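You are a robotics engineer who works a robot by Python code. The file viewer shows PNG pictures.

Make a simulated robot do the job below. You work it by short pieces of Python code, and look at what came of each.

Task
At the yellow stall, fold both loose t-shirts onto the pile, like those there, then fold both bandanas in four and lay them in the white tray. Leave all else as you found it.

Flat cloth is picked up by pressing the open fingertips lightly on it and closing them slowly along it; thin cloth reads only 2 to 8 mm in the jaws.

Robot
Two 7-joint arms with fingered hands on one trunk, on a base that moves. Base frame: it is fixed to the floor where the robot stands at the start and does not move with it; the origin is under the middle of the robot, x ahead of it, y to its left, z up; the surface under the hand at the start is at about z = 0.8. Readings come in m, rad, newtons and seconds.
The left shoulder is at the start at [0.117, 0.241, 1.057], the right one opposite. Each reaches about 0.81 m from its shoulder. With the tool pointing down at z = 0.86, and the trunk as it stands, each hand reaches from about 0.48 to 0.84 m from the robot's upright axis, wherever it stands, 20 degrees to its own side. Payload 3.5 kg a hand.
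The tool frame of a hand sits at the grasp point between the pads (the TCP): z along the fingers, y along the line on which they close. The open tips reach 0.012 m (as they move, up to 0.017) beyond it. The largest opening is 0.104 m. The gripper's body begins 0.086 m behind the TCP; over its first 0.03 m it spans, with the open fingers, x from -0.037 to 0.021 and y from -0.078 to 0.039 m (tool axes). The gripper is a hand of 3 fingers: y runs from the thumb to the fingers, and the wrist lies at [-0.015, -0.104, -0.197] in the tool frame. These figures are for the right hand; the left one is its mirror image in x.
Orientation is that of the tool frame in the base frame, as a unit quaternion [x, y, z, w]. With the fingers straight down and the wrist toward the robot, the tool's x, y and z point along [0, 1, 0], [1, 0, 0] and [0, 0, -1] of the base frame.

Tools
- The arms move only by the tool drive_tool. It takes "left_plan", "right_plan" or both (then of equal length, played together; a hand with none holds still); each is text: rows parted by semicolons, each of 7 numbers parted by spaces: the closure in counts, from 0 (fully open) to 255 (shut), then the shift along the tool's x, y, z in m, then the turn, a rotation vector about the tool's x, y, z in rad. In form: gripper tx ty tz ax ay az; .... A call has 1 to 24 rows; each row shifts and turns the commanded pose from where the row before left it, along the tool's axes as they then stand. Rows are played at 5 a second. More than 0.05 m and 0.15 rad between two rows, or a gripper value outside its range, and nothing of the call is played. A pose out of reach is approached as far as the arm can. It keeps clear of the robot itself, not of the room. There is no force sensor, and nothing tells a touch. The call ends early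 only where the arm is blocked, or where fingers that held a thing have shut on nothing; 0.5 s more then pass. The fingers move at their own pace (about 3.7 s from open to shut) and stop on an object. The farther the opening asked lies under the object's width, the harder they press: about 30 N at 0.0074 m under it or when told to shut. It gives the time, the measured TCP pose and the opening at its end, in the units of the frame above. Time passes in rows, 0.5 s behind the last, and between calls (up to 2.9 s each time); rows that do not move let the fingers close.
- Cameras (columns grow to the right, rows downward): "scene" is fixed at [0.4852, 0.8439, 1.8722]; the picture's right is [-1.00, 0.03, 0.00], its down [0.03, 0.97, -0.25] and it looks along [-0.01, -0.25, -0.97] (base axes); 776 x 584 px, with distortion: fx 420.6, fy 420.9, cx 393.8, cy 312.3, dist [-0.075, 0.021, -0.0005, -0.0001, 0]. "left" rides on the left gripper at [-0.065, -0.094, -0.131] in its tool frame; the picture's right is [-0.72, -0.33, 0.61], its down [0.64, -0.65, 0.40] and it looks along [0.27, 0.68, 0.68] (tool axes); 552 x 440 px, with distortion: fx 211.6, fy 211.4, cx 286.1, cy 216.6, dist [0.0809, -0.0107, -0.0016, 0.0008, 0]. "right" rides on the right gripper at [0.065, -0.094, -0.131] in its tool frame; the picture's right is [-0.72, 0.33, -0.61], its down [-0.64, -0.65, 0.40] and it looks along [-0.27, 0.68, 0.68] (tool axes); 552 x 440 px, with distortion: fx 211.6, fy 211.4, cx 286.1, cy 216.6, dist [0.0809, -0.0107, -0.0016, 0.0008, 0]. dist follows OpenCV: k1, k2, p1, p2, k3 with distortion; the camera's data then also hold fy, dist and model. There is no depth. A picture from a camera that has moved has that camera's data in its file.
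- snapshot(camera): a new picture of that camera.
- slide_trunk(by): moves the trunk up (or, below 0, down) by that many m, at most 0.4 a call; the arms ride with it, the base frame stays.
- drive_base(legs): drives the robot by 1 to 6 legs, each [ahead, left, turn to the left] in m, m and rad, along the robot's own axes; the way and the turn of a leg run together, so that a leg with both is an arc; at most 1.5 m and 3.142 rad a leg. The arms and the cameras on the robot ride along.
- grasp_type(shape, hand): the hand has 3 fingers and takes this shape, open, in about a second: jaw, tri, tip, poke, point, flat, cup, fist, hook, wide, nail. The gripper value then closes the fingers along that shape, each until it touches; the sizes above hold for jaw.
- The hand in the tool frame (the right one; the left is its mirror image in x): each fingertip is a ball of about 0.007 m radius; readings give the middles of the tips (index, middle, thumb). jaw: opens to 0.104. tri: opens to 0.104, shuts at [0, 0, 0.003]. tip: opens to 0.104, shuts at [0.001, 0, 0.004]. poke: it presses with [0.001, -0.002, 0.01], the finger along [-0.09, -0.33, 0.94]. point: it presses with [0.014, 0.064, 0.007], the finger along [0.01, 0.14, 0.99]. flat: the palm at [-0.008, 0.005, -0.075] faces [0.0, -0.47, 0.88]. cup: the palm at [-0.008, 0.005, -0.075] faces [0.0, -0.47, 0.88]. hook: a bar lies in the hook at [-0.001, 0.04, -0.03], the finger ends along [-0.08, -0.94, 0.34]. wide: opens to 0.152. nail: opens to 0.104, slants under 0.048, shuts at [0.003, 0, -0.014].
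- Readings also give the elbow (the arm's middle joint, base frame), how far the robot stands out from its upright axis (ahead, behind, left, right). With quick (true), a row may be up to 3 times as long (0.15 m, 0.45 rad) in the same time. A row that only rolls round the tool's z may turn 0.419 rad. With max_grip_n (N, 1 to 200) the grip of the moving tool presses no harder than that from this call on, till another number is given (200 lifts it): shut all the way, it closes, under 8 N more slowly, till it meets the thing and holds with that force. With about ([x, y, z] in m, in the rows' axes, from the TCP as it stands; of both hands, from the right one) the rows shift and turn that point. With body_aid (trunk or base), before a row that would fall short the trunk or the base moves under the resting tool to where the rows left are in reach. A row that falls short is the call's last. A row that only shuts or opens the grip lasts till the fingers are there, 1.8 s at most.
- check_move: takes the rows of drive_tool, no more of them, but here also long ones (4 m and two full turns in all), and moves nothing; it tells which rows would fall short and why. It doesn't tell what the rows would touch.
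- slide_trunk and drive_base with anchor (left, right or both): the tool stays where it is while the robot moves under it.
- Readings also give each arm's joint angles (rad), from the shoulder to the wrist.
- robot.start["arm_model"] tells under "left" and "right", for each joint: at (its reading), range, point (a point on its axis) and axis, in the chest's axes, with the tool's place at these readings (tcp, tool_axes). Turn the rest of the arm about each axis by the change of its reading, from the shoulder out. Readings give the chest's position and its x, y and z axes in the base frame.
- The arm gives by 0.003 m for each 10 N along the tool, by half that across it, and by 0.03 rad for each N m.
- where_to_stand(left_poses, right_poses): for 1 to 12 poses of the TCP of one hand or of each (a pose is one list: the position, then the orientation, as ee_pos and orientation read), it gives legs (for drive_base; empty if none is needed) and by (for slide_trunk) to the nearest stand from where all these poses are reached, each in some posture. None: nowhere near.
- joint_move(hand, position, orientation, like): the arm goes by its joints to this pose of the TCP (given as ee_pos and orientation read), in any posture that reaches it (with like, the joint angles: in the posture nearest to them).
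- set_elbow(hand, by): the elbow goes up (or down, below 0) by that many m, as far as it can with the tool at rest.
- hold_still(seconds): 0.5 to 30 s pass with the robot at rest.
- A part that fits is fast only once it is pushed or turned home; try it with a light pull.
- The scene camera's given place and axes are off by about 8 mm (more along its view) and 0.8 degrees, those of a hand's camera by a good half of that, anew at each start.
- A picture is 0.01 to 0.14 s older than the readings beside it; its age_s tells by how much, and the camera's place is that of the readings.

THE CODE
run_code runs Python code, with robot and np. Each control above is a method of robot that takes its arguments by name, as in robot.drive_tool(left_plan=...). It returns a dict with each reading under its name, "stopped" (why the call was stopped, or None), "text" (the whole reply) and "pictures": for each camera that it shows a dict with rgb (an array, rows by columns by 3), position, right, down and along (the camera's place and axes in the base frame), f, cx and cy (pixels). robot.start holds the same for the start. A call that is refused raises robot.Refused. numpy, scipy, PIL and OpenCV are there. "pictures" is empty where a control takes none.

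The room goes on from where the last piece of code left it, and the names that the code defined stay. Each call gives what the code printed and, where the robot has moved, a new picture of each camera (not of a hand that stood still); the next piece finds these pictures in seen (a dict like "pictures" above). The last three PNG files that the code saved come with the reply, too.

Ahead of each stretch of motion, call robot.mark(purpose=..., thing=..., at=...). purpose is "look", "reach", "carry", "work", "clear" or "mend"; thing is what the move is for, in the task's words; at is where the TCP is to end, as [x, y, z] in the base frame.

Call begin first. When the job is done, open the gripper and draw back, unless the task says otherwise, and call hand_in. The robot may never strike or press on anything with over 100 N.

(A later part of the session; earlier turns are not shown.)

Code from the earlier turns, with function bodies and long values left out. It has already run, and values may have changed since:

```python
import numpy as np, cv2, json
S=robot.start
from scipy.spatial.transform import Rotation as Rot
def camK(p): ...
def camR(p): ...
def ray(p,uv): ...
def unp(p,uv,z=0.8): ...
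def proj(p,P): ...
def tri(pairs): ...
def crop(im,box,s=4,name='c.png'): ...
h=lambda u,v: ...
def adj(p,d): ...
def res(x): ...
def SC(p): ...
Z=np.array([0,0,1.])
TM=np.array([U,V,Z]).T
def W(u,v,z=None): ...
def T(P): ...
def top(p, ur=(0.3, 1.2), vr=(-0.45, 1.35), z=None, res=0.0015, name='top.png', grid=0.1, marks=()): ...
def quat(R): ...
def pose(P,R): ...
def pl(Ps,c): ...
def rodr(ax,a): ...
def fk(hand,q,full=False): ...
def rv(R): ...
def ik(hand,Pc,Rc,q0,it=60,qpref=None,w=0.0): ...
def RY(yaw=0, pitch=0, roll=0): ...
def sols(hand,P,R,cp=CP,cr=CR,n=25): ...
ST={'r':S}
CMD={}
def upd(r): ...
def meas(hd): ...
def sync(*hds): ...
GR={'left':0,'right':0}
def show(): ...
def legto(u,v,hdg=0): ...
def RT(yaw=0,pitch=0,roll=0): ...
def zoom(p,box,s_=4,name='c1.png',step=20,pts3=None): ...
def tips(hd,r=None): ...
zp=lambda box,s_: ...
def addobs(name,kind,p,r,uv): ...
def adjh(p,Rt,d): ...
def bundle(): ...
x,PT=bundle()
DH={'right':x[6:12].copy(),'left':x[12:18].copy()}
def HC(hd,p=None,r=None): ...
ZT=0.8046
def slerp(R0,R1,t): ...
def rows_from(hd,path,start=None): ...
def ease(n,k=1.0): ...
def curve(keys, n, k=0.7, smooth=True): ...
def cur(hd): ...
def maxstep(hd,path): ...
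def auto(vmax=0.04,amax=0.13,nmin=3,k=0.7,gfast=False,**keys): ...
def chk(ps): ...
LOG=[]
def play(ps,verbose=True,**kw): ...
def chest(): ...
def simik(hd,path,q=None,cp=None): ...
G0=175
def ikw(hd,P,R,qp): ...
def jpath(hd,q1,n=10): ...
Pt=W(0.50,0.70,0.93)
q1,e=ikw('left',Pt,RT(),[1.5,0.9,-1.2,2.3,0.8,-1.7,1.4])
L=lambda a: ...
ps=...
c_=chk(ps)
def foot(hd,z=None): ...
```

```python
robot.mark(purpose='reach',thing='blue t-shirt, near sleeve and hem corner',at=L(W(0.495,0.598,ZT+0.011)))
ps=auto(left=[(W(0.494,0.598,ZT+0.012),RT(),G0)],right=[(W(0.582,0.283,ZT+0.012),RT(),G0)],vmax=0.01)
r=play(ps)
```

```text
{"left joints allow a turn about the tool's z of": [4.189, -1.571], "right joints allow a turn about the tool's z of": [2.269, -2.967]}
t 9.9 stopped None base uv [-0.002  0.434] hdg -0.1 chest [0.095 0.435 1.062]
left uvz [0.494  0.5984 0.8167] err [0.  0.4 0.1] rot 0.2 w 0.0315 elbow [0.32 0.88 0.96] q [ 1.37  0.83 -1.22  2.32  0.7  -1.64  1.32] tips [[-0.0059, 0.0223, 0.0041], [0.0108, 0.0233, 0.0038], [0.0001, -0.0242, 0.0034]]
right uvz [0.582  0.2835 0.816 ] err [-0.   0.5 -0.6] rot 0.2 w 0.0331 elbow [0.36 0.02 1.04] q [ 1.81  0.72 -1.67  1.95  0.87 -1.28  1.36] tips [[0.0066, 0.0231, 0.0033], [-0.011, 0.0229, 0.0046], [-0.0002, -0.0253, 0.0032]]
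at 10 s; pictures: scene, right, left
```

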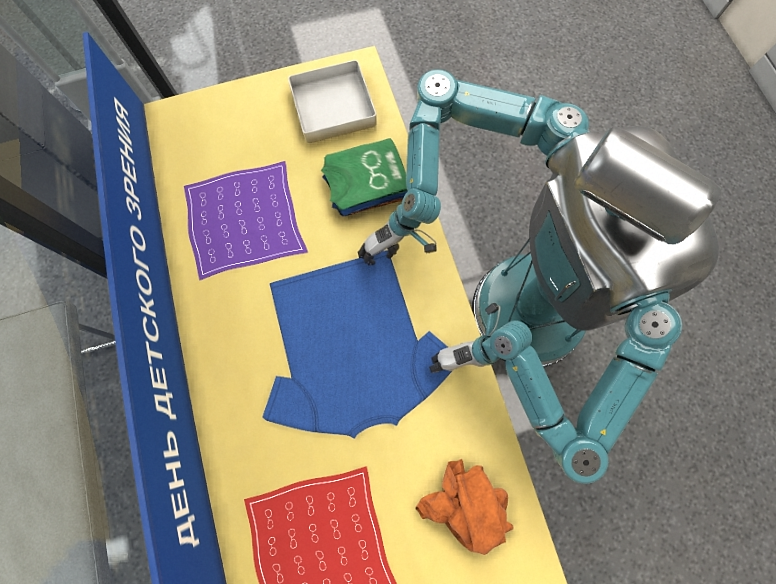

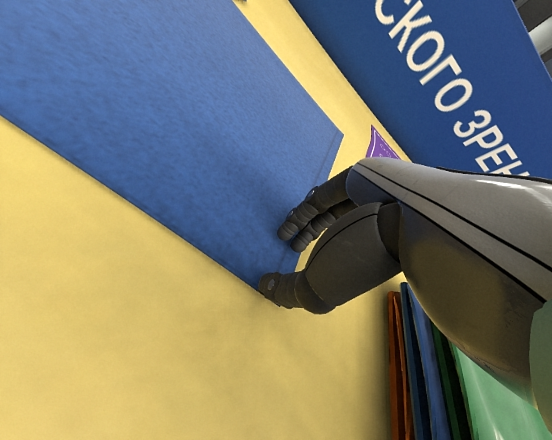

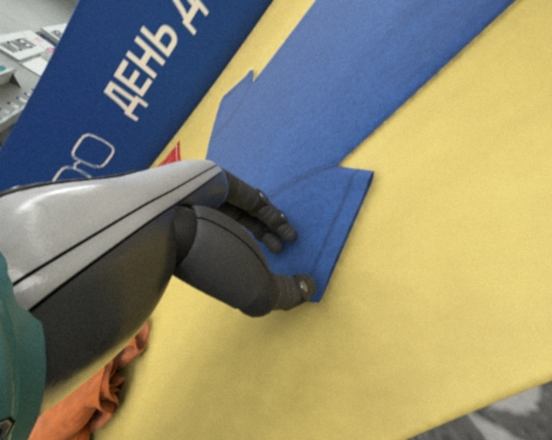

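```python
_play=play
def play(ps,verbose=True,**kw):
    n=len(next(iter(ps.values()))); nch=-(-n//24); sz=-(-n//nch)
    for i in range(0,n,sz):
        a={hd+'_plan':'; '.join(rows_from(hd,p[i:i+sz])) for hd,p in ps.items()}
        r=upd(robot.drive_tool(**a,**kw))
        for hd,p in ps.items():
            e=p[i:i+sz][-1]; CMD[hd]=(e[0],e[1]); GR[hd]=int(round(e[2]))
        LOG.append(r['text'])
        extra=[k for k in r if k not in S and 'allow a turn' not in k]
        if extra: print({k:r[k] for k in extra})
        if r['stopped']:
            print('STOPPED',r['text']); break
    if verbose: show()
    return r
def touch(hds,step=0.002,nmax=5,thr=0.001):
    act=list(hds); t0={hd:np.array(ST['r'][hd+'_fingertips']) for hd in hds}
    for i in range(nmax):
        r=play({hd:[(CMD[hd][0]-step*Z,CMD[hd][1],GR[hd])] for hd in act},verbose=False)
        for hd in list(act):
            e=meas(hd)[0][2]-CMD[hd][0][2]; dt=np.array(r[hd+'_fingertips'])-t0[hd]
            print(hd,'cmd %.4f err %.1f'%(CMD[hd][0][2],e*1000),'tips d',(dt*1000).round(1).tolist())
            if e>thr or np.abs(dt).max()>0.001: act.remove(hd)
        if not act: break
touch(['left','right'],nmax=4); show()
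```

```text
left cmd 0.8146 err 0.2 tips d [[0.0, 0.0, 0.0], [0.0, 0.0, 0.0], [0.0, 0.0, 0.0]]
right cmd 0.8146 err -0.1 tips d [[0.0, 0.0, 0.0], [0.0, 0.0, 0.0], [0.0, 0.0, 0.0]]
left cmd 0.8126 err 1.3 tips d [[0.0, 0.0, 0.0], [0.0, 0.0, 0.0], [0.0, 0.0, 0.0]]
right cmd 0.8126 err 0.8 tips d [[0.0, 0.0, 0.0], [0.0, 0.0, 0.0], [0.0, 0.0, 0.0]]
right cmd 0.8106 err 2.3 tips d [[0.0, 0.0, 0.0], [0.1, 0.2, -1.8], [0.0, 0.0, 0.0]]
t 11.6 stopped None base uv [-0.002  0.434] hdg -0.1 chest [0.095 0.435 1.062]
left uvz [0.4938 0.5984 0.8141] err [-0.2  0.4  1.5] rot 0.2 w 0.0302 elbow [0.32 0.88 0.96] q [ 1.37  0.83 -1.22  2.32  0.69 -1.63  1.32] tips [[-0.0059, 0.0223, 0.0041], [0.0108, 0.0233, 0.0038], [0.0001, -0.0242, 0.0034]]
right uvz [0.5825 0.2836 0.8129] err [0.5 0.6 2.3] rot 0.3 w 0.0325 elbow [0.36 0.02 1.04] q [ 1.8   0.72 -1.68  1.95  0.85 -1.28  1.37] tips [[0.0066, 0.0231, 0.0033], [-0.0109, 0.0231, 0.0028], [-0.0002, -0.0253, 0.0032]]
at 12 s; pictures: scene
```

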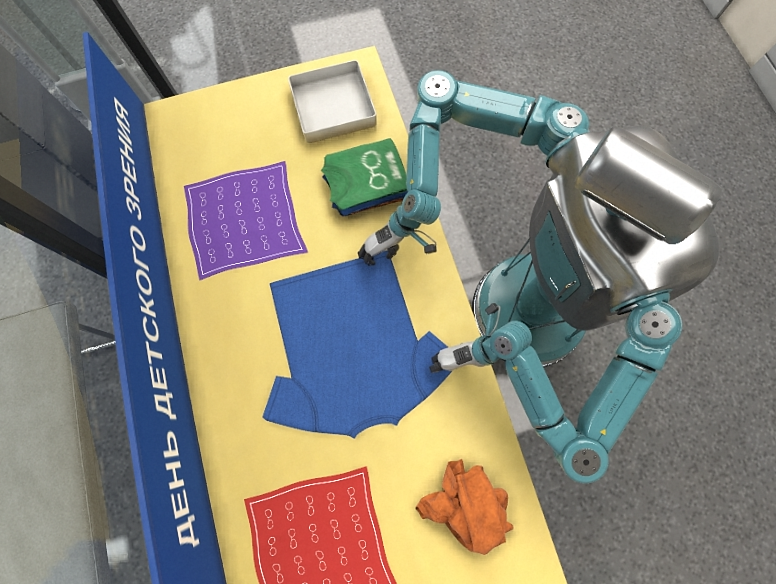

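```python
ZP=0.8118
def pinch(shift,z=None,n=None,hold=3):
    # shift: dict hand -> shift along tool y during closing
    n=n or max(2,int(np.ceil(max(255-GR[hd] for hd in shift)/12)))
    ps={}
    for hd,sft in shift.items():
        P,R=CMD[hd]; p=[]
        for i in range(1,n+1):
            Q=P+R[:,1]*sft*i/n
            if z is not None: Q=np.r_[Q[:2],z[hd] if isinstance(z,dict) else z]
            p.append((Q,R,GR[hd]+(255-GR[hd])*i/n))
        ps[hd]=p+[p[-1]]*hold
    return play(ps)
robot.mark(purpose='work',thing='blue t-shirt, pinch near edge',at=L(W(0.507,0.598,ZP)))
r=pinch({'left':0.012,'right':0.012},z=ZP)
def hz(hd,name,box=None,s_=5):
    zoom(HC(hd),box or ((190,150,390,340) if hd=='right' else (200,150,400,340)),s_,name)
hz('right','c1.png');hz('left','c2.png')
```

```text
t 14.2 stopped None base uv [-0.002  0.434] hdg -0.1 chest [0.095 0.435 1.062]
left uvz [0.5061 0.5987 0.8134] err [0.1 0.7 1.6] rot 0.3 w 0.0036 elbow [0.32 0.88 0.96] q [ 1.37  0.82 -1.22  2.27  0.69 -1.61  1.3 ] tips [[-0.0058, 0.0099, 0.0038], [0.011, 0.0047, 0.002], [-0.0042, 0.0014, -0.0016]]
right uvz [0.5938 0.2834 0.813 ] err [-0.2  0.4  1.2] rot 0.1 w 0.0038 elbow [0.36 0.02 1.04] q [ 1.8   0.7  -1.67  1.9   0.87 -1.26  1.34] tips [[0.007, 0.0037, 0.0008], [-0.0099, 0.0087, 0.003], [-0.0019, -0.0023, -0.002]]
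at 14 s; pictures: scene, right, left, c1.png, c2.png
```

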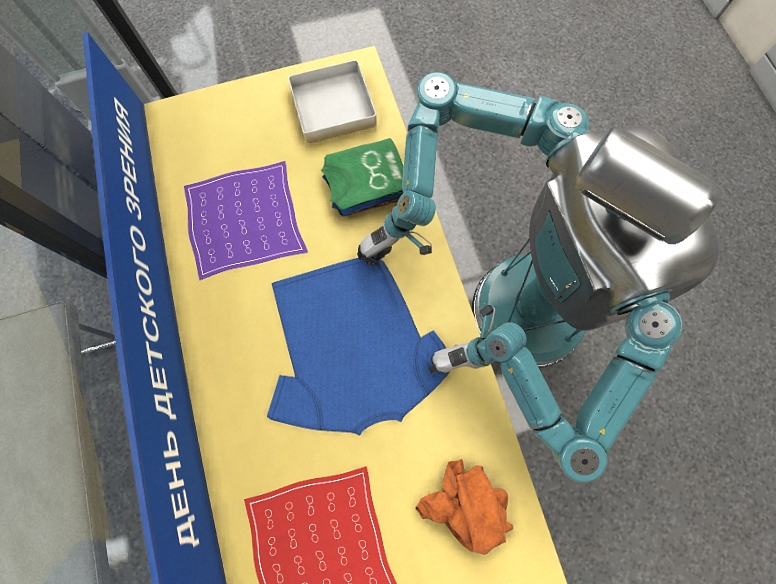

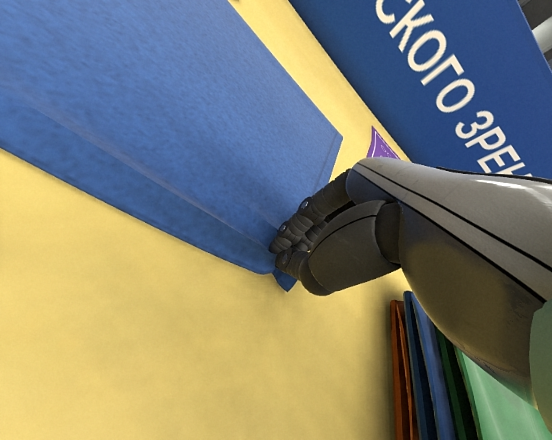

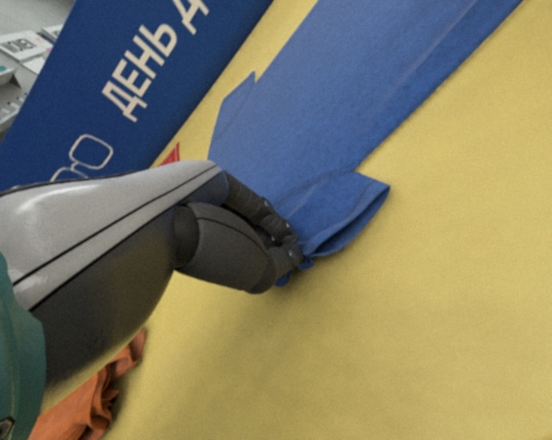

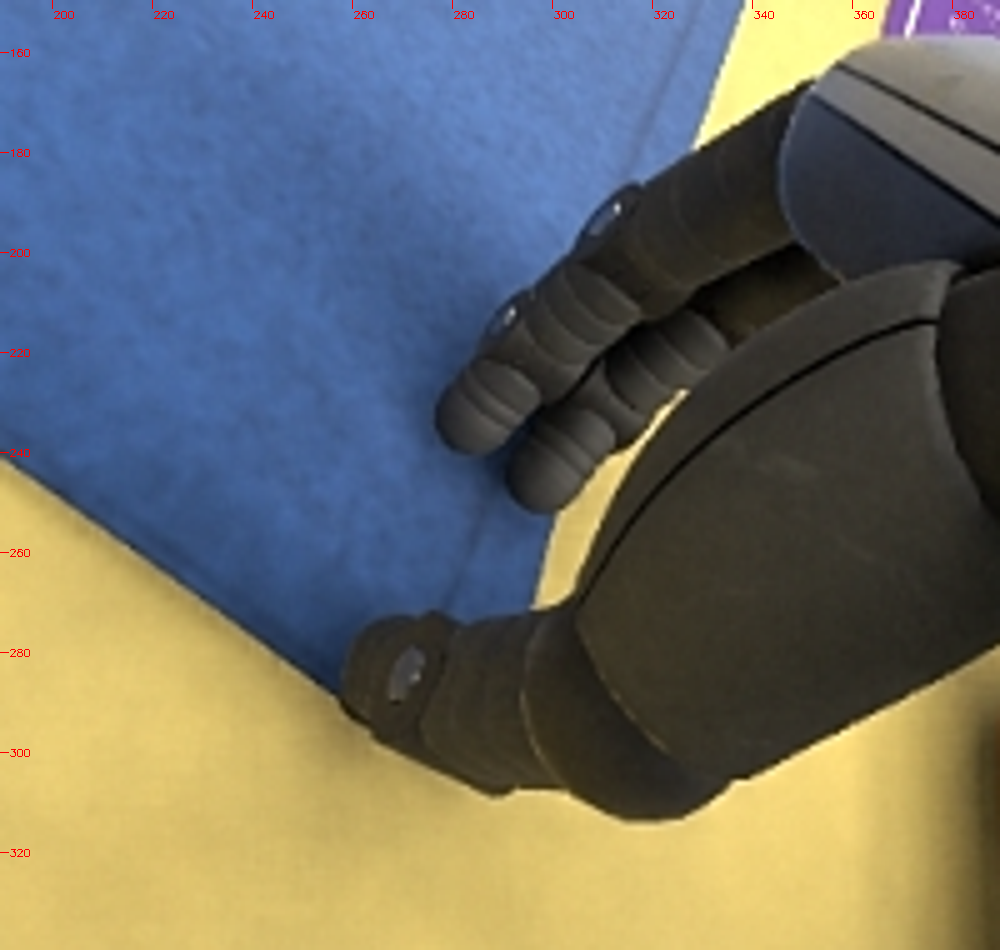

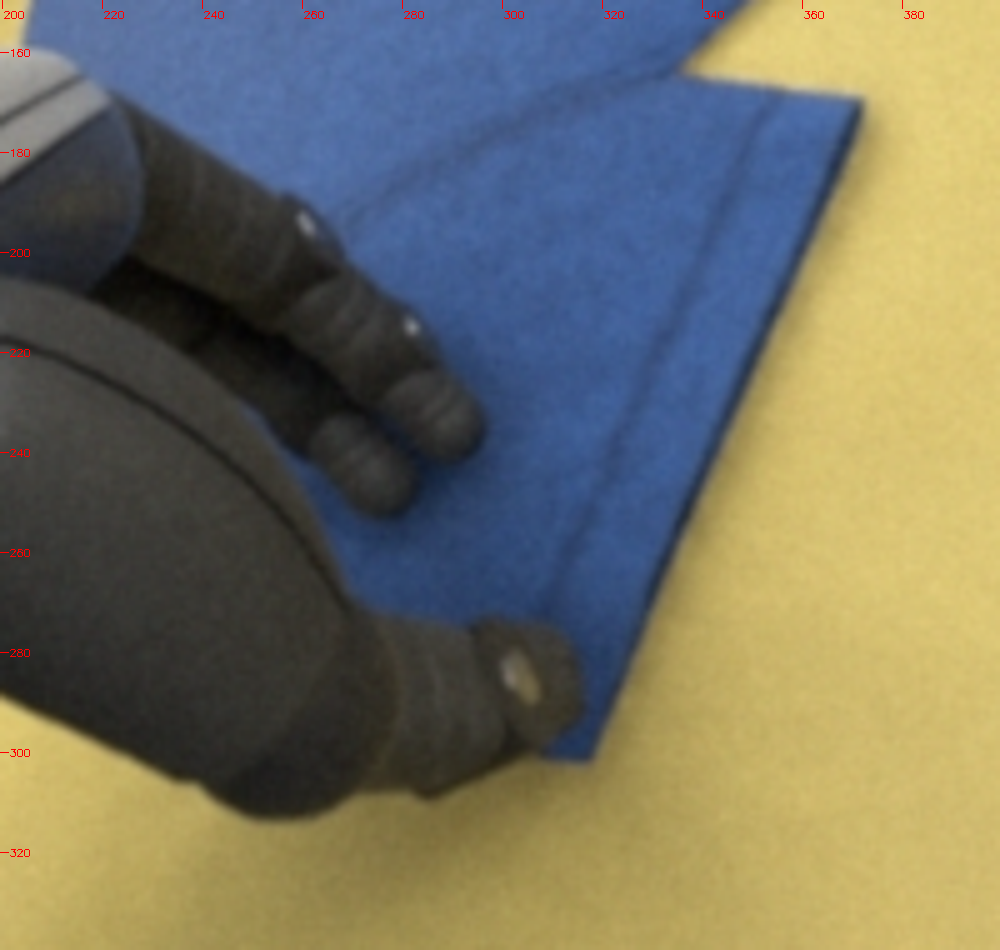

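```python
PIC={k:v for k,v in seen.items()}
def upd(r):
    if r and ('left_ee_pos' in r or 'right_ee_pos' in r):
        d=dict(ST['r']); d.update(r); ST['r']=d
    if r and r.get('pictures'): PIC.update(r['pictures'])
    return r
def snap(*cs):
    for c_ in cs:
        r=robot.snapshot(camera=c_); PIC.update(r['pictures'])
def HC(hd,p=None,r=None):
    p=p or PIC[hd]; r=r or ST['r']
    return adjh(p,Rot.from_quat(r[hd+'_orientation']).as_matrix(),DH[hd])
def tv(ur=(0.38,1.05),vr=(0.15,0.85),res=0.0007,name='top.png',z=None,cam='scene',marks=(),grid=0.05):
    top(SC(PIC['scene']) if cam=='scene' else HC(cam),ur,vr,z=ZT+0.003 if z is None else z,res=res,name=name,grid=grid,marks=marks)
hz('right','c1.png');hz('left','c2.png');tv()
```

```text
at 14 s; pictures: c1.png, c2.png, top.png
```

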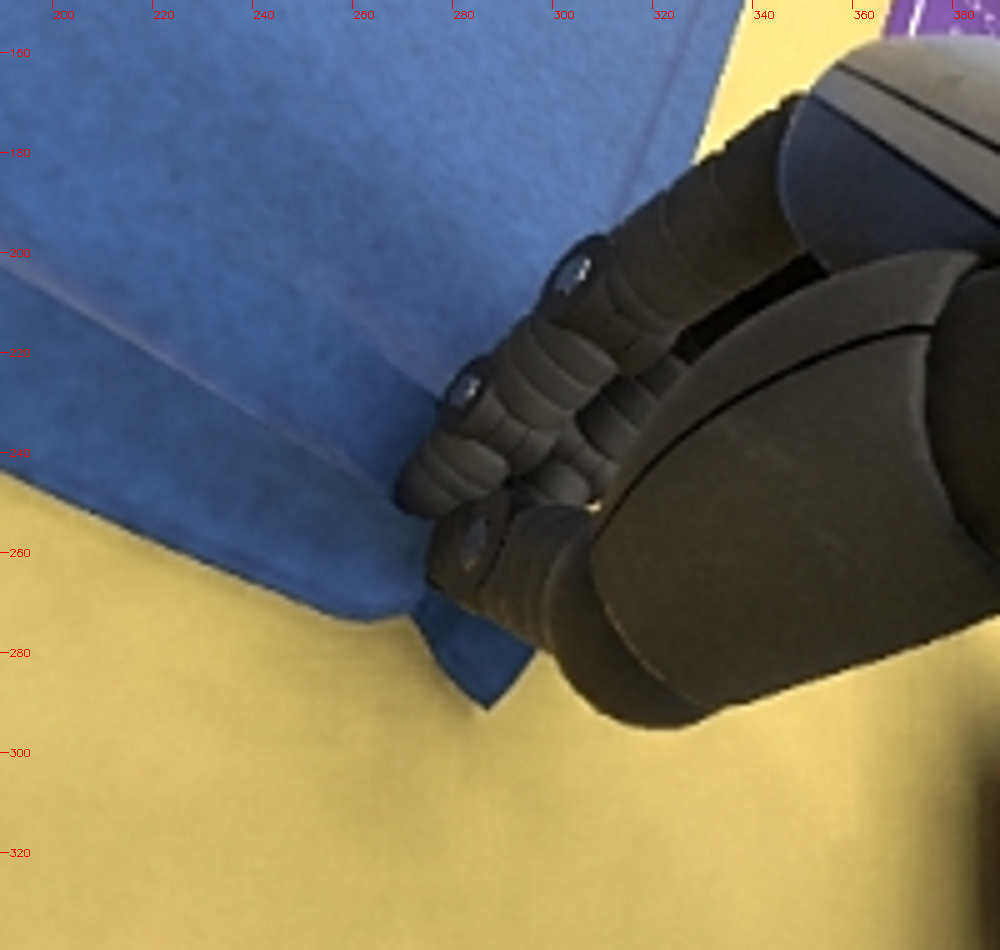

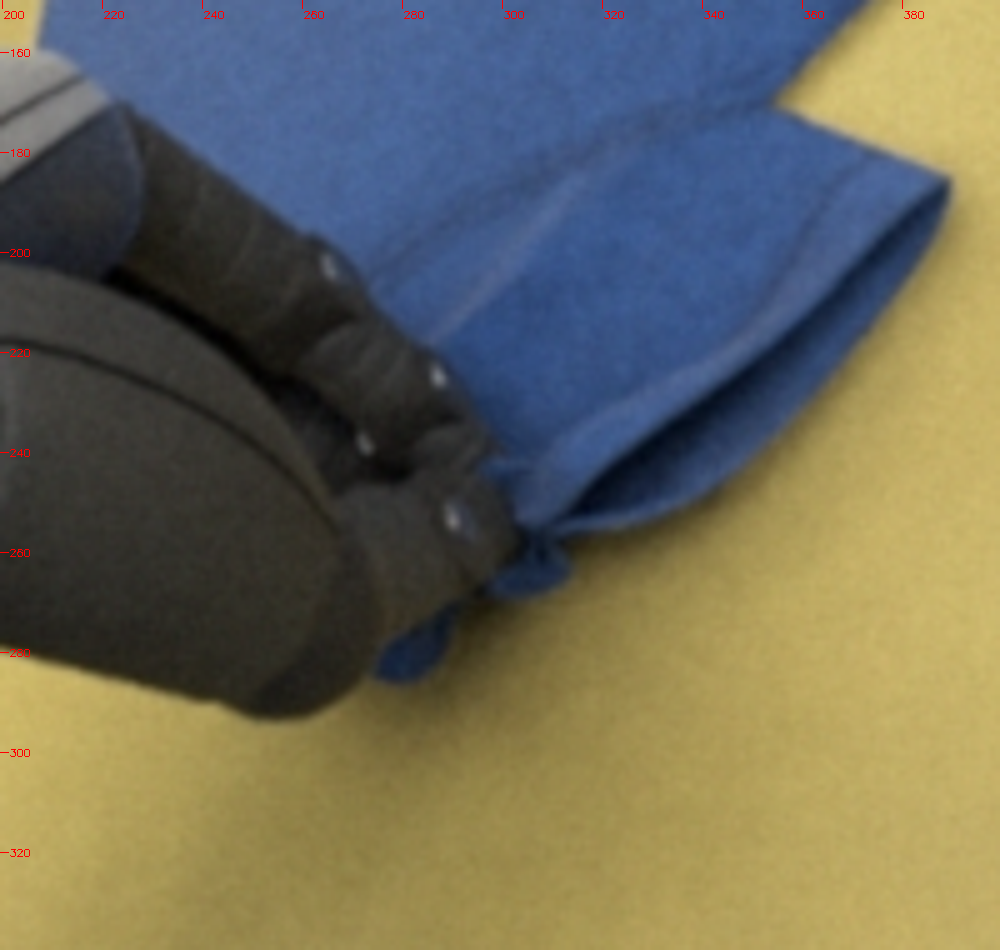

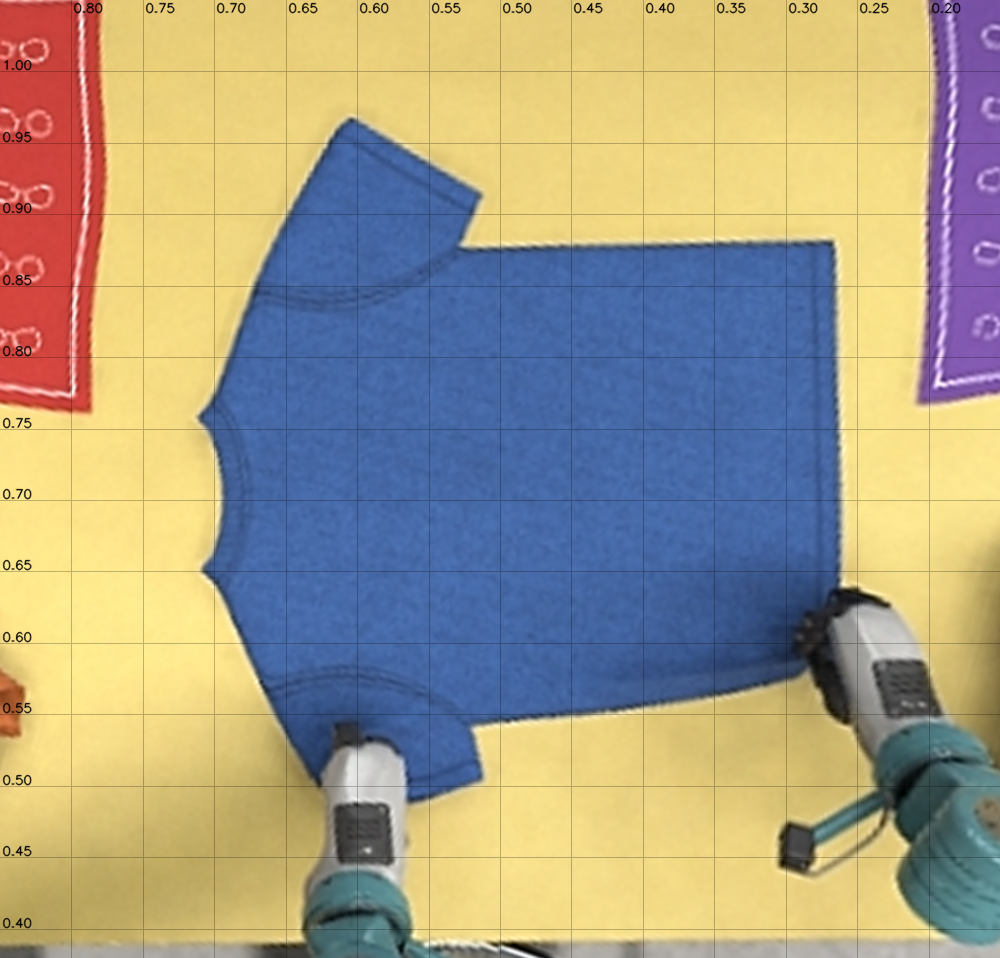

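```python
def arc(hd,end,h,Rend,n,t0=0,t1=1,k=0.6,start=None,g=255):
    P0,R0=start or CMD[hd]; out=[]
    for e in ease(n,k):
        t=t0+(t1-t0)*e; a=np.pi*t
        s_=0.5*(0.5-0.5*np.cos(a))+0.5*t
        P=P0*(1-s_)+end*s_+Z*h*np.sin(a)
        out.append((P,slerp(R0,Rend,t),g))
    return out
A0={hd:CMD[hd] for hd in CMD}
END={'left':(W(0.732,0.598,ZT+0.024),0.092,RT(0,-12)),'right':(W(0.668,0.283,ZT+0.022),0.035,RT(0,-30))}
full={hd:arc(hd,*END[hd],16) for hd in END}
print(chk(full))
ps={hd:arc(hd,*END[hd],8,0,0.5) for hd in END}
robot.mark(purpose='work',thing='blue t-shirt, fold near side in',at=L(END['left'][0]))
r=play(ps); tv()
```

```text
every row is in reach
t 18.3 stopped None base uv [-0.002  0.434] hdg -0.1 chest [0.095 0.435 1.063]
left uvz [0.619  0.5984 0.9126] err [-0.   0.4  0.4] rot 0.2 w 0.0015 elbow [0.38 0.82 1.02] q [ 1.66  0.59 -1.1   1.68  0.98 -1.64  0.92] tips [[-0.0068, 0.0096, 0.0038], [0.0116, 0.0038, 0.0014], [-0.0028, 0.0024, -0.0014]]
right uvz [0.631  0.2832 0.8542] err [0.  0.2 0. ] rot 0.3 w 0.0 elbow [0.39 0.07 1.07] q [ 1.88  0.54 -1.58  1.45  1.28 -1.36  0.95] tips [[0.0061, 0.0018, 0.0032], [-0.014, 0.0086, 0.0043], [-0.003, -0.0017, -0.0004]]
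at 18 s; pictures: scene, right, left, top.png
```

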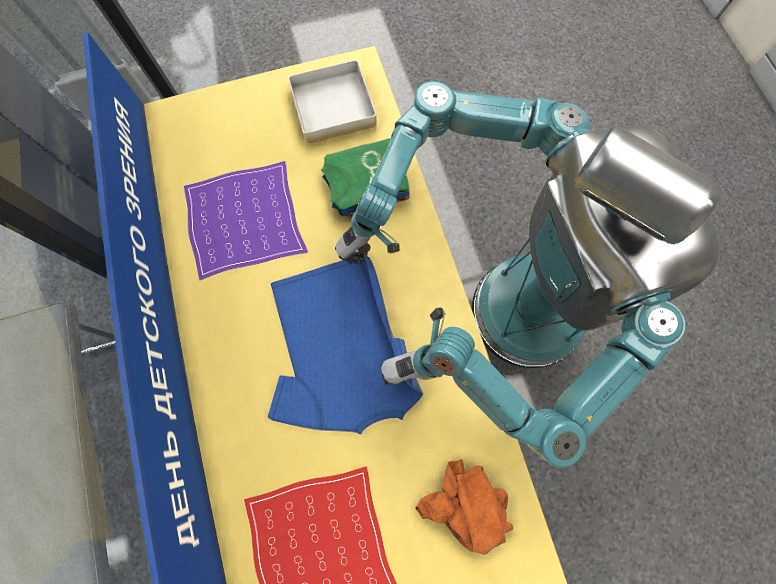

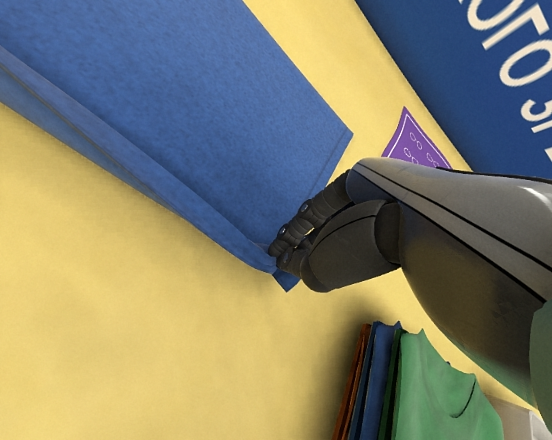

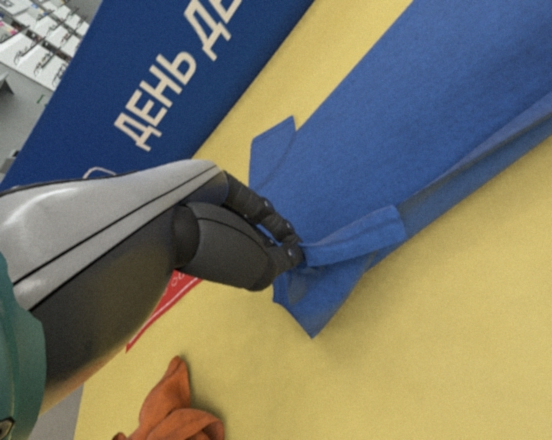

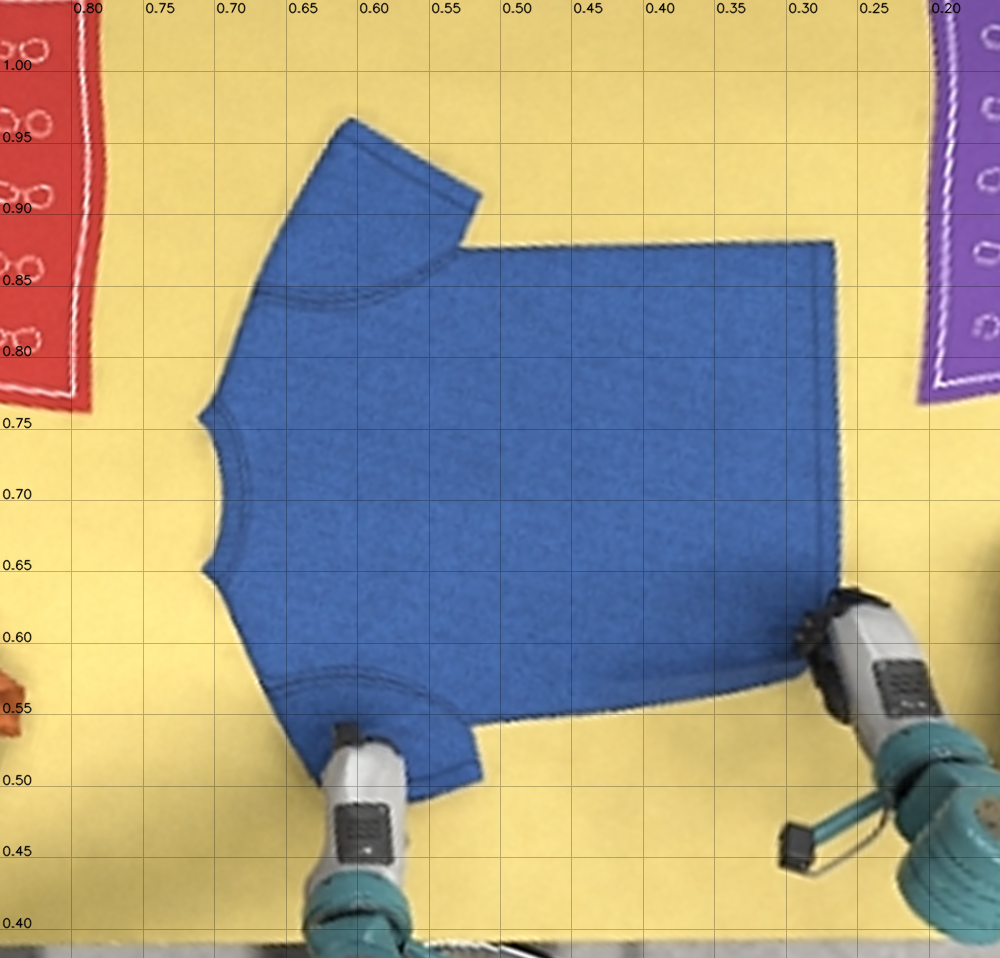

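```python
print(list(r['pictures'].keys()))
_tv=tv;_hz=hz
def tv(*a,**k):
    snap(k.get('cam','scene')); _tv(*a,**k)
def hz(hd,name,box=None,s_=5):
    snap(hd); _hz(hd,name,box,s_)
tv(); hz('left','c1.png',(200,100,552,400),3); hz('right','c2.png',(0,30,380,340),3)
```

```text
[]
at 20 s; pictures: top.png, c1.png, c2.png
```

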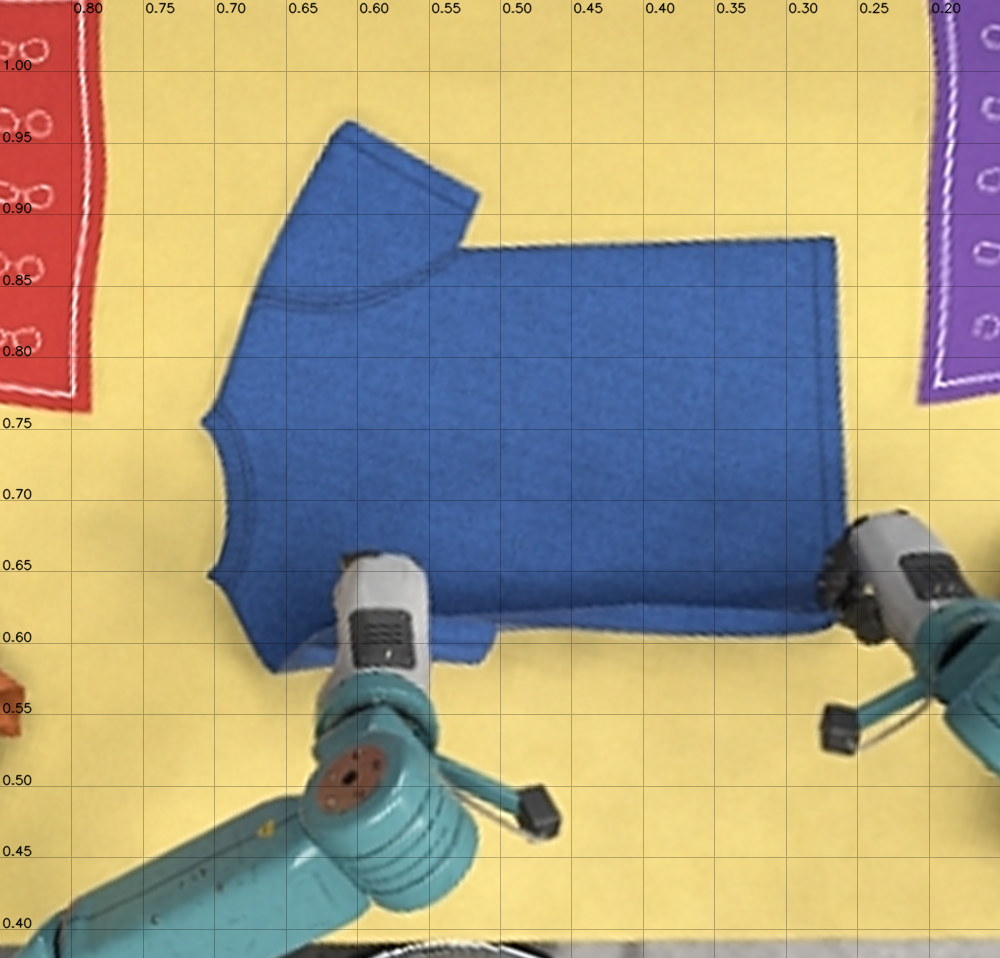

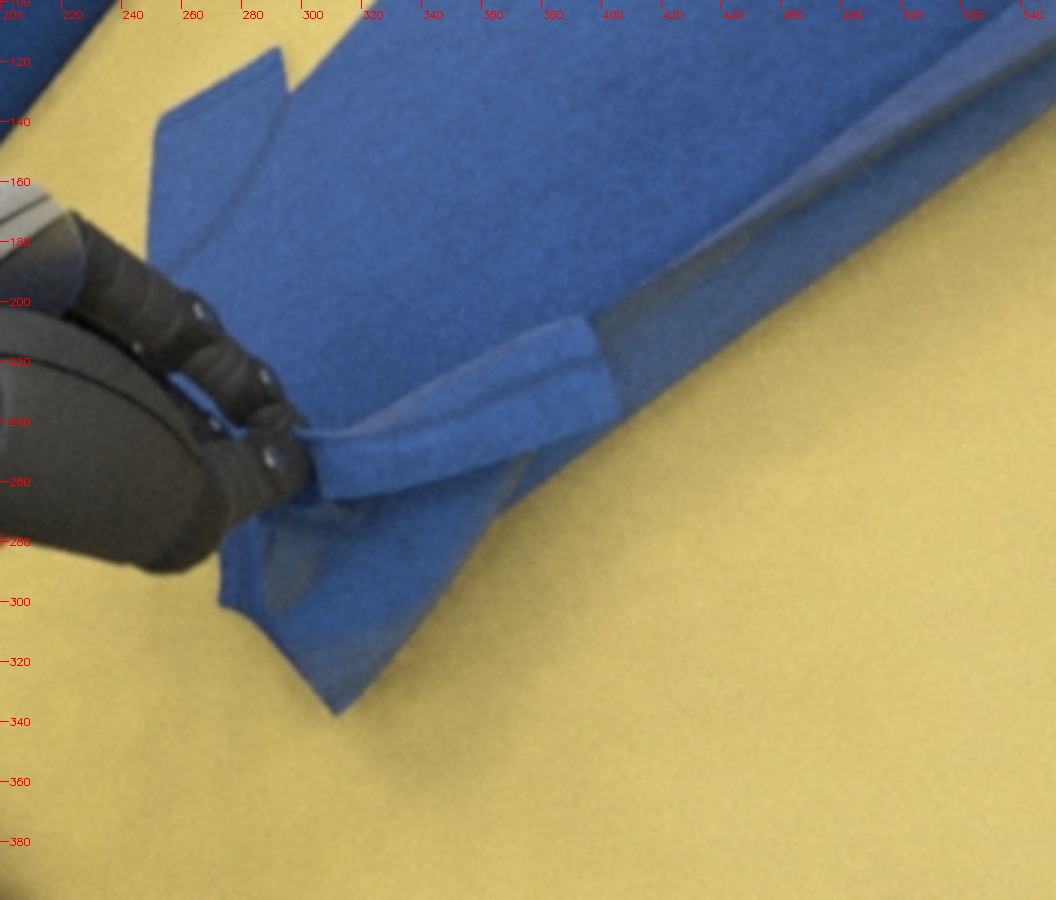

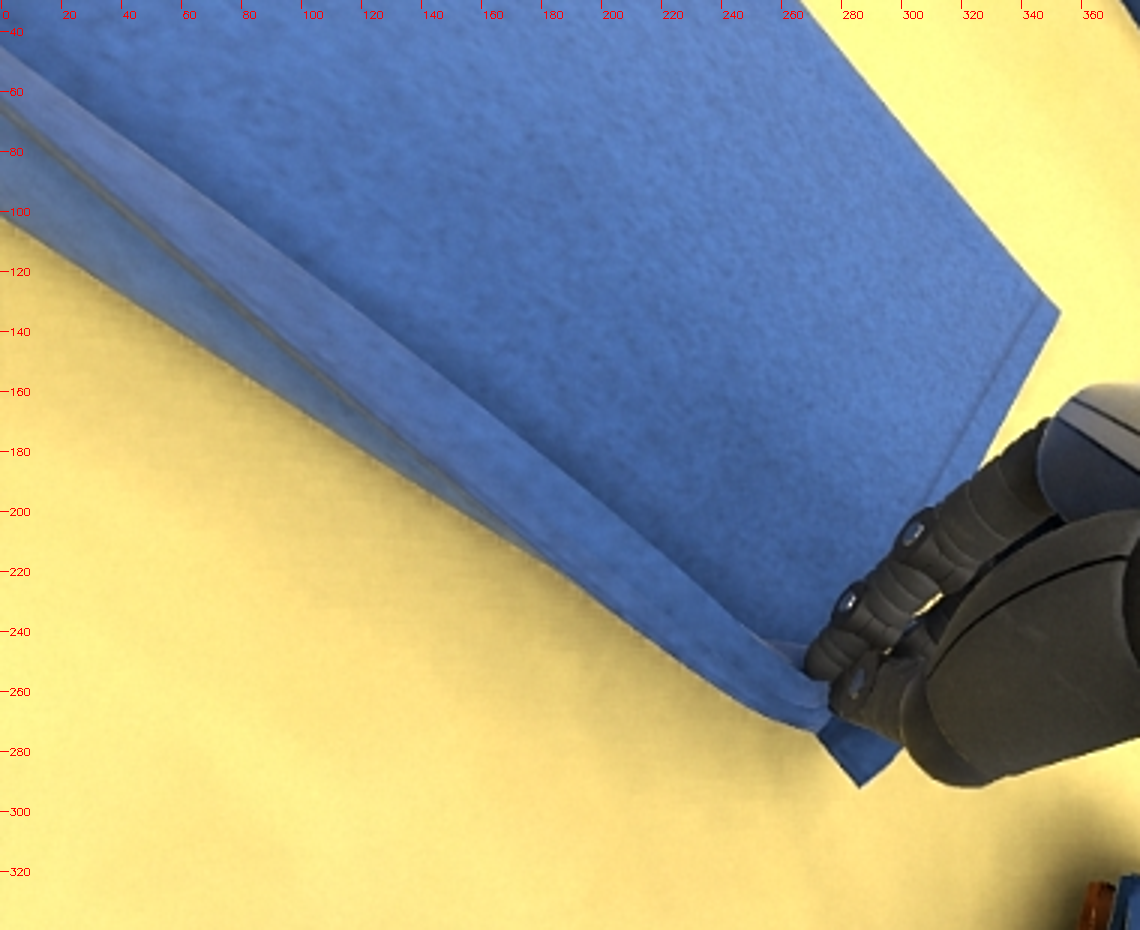

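```python
END={'left':(W(0.740,0.598,ZT+0.026),0.091,RT(0,-12)),'right':(W(0.675,0.283,ZT+0.024),0.034,RT(0,-38))}
ps={hd:arc(hd,*END[hd],8,0.5,1,start=A0[hd]) for hd in END}
c_=chk(ps);print(c_,[maxstep(hd,ps[hd]) for hd in ps])
if 'short' not in c_:
    r=play(ps); tv(); hz('left','c1.png',(200,100,552,400),3); hz('right','c2.png',(0,30,380,340),3)
```

```text
right hand would fall short: row 6, 7, 8 (row 6: the arm is stretched; short by 0.003 m and 0.017 rad; the last pose is in reach with the trunk moved by -0.05 m; with body_aid the robot looks for a place from which the rows are in reach) [(np.float64(0.025453371485693654), np.float64(0.017258342353660073)), (np.float64(0.008600508181041766), np.float64(0.09396654885298078))]
at 20 s; pictures: scene
```

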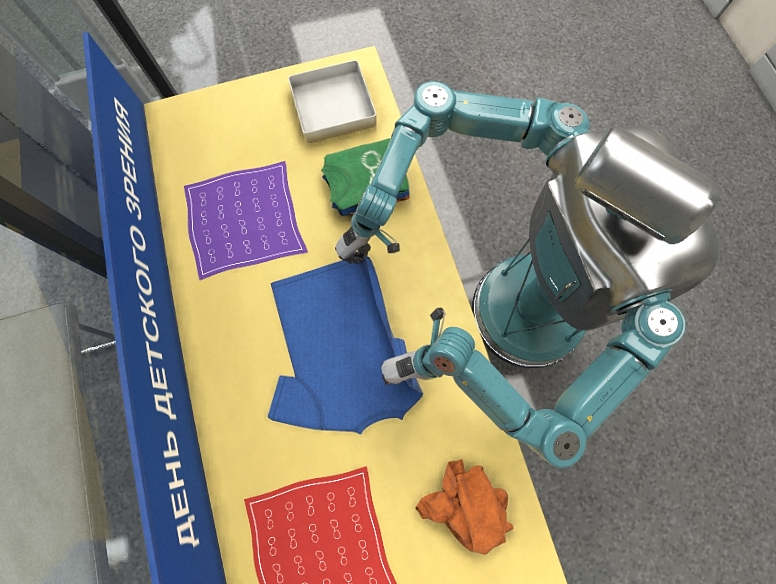

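```python
r=upd(robot.drive_base(legs=[legto(0.16,0.44)],anchor='both')); print(r['stopped']); show(); print(ST['r']['stands out'])
```

```text
None
t 23.5 stopped None base uv [0.16  0.441] hdg 0.0 chest [0.259 0.44  1.063]
left uvz [0.6207 0.5972 0.912 ] err [ 1.7 -0.8 -0.2] rot 0.2 w 0.0015 elbow [0.51 0.87 1.01] q [ 1.6   0.76 -1.05  2.36  1.12 -1.89  1.38] tips [[-0.0068, 0.0096, 0.0038], [0.0116, 0.0038, 0.0014], [-0.0028, 0.0024, -0.0014]]
right uvz [0.6327 0.2821 0.8541] err [ 1.7 -0.9 -0.1] rot 0.2 w 0.0 elbow [ 0.5  -0.    1.07] q [ 1.92  0.82 -1.6   2.21  1.25 -1.49  1.4 ] tips [[0.0061, 0.0018, 0.0032], [-0.014, 0.0086, 0.0043], [-0.003, -0.0017, -0.0004]]
[0.53, 0.24, 0.5, 0.5]
at 24 s; pictures: scene
```

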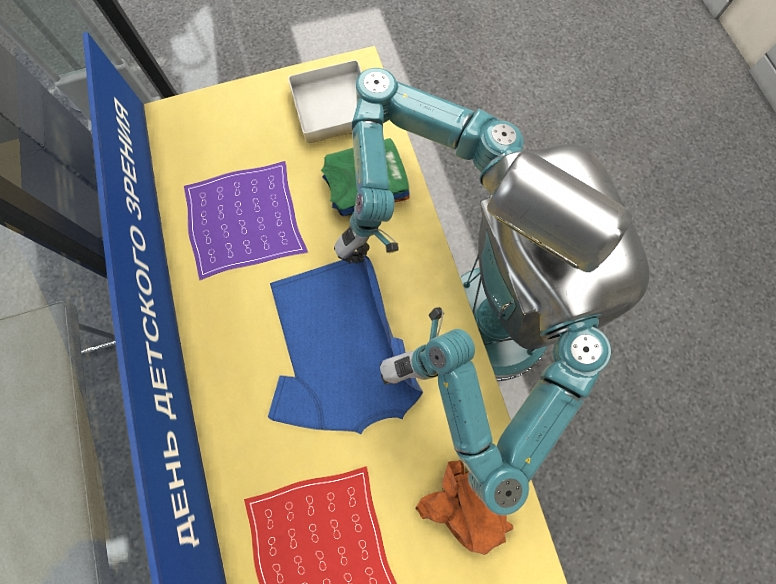

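```python
sync()
ps=auto(left=[(W(0.69,0.598,ZT+0.085),RT(0,-28),255),(W(0.738,0.598,ZT+0.03),RT(0,-46),255)],right=[(W(0.66,0.283,ZT+0.044),RT(0,-35),255),(W(0.675,0.283,ZT+0.028),RT(0,-52),255)],vmax=0.025,amax=0.1)
c_=chk(ps);print(c_,len(ps['left']))
for hd in ps: print(simik(hd,ps[hd])[-1])
if 'short' not in c_:
    r=play(ps); tv(); hz('left','c1.png',(200,100,552,400),3); hz('right','c2.png',(0,30,380,340),3)
```

```text
every row is in reach 10
(array([ 1.64237874,  0.33202098, -1.18260761,  1.02651888,  1.33394437,
       -1.86534428,  0.65178672]), np.float64(1.2475069549440783e-05), array([0.56825788, 0.75360047, 1.00927992]))
(array([ 1.82216653,  0.49235054, -1.6065489 ,  1.32227971,  1.75770224,
       -1.69759611,  0.83726427]), np.float64(0.0002234467047300831), array([0.55706118, 0.08216112, 1.05037139]))
t 26.4 stopped None base uv [0.16  0.441] hdg 0.0 chest [0.259 0.44  1.062]
left uvz [0.7385 0.5978 0.8344] err [ 0.5 -0.2 -0.2] rot 0.2 w 0.0004 elbow [0.57 0.76 1.02] q [ 1.68  0.34 -1.27  1.02  1.41 -1.82  0.66] tips [[-0.0068, 0.0109, 0.0058], [0.0118, 0.0011, 0.0008], [-0.0036, 0.0024, -0.0005]]
right uvz [0.6747 0.283  0.8322] err [-0.3  0.  -0.4] rot 0.2 w 0.0 elbow [0.56 0.08 1.05] q [ 1.81  0.5  -1.58  1.33  1.74 -1.71  0.84] tips [[0.0061, 0.0018, 0.0032], [-0.014, 0.0086, 0.0043], [-0.0025, 0.0003, -0.0004]]
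at 26 s; pictures: scene, right, left, top.png, c1.png, c2.png
```

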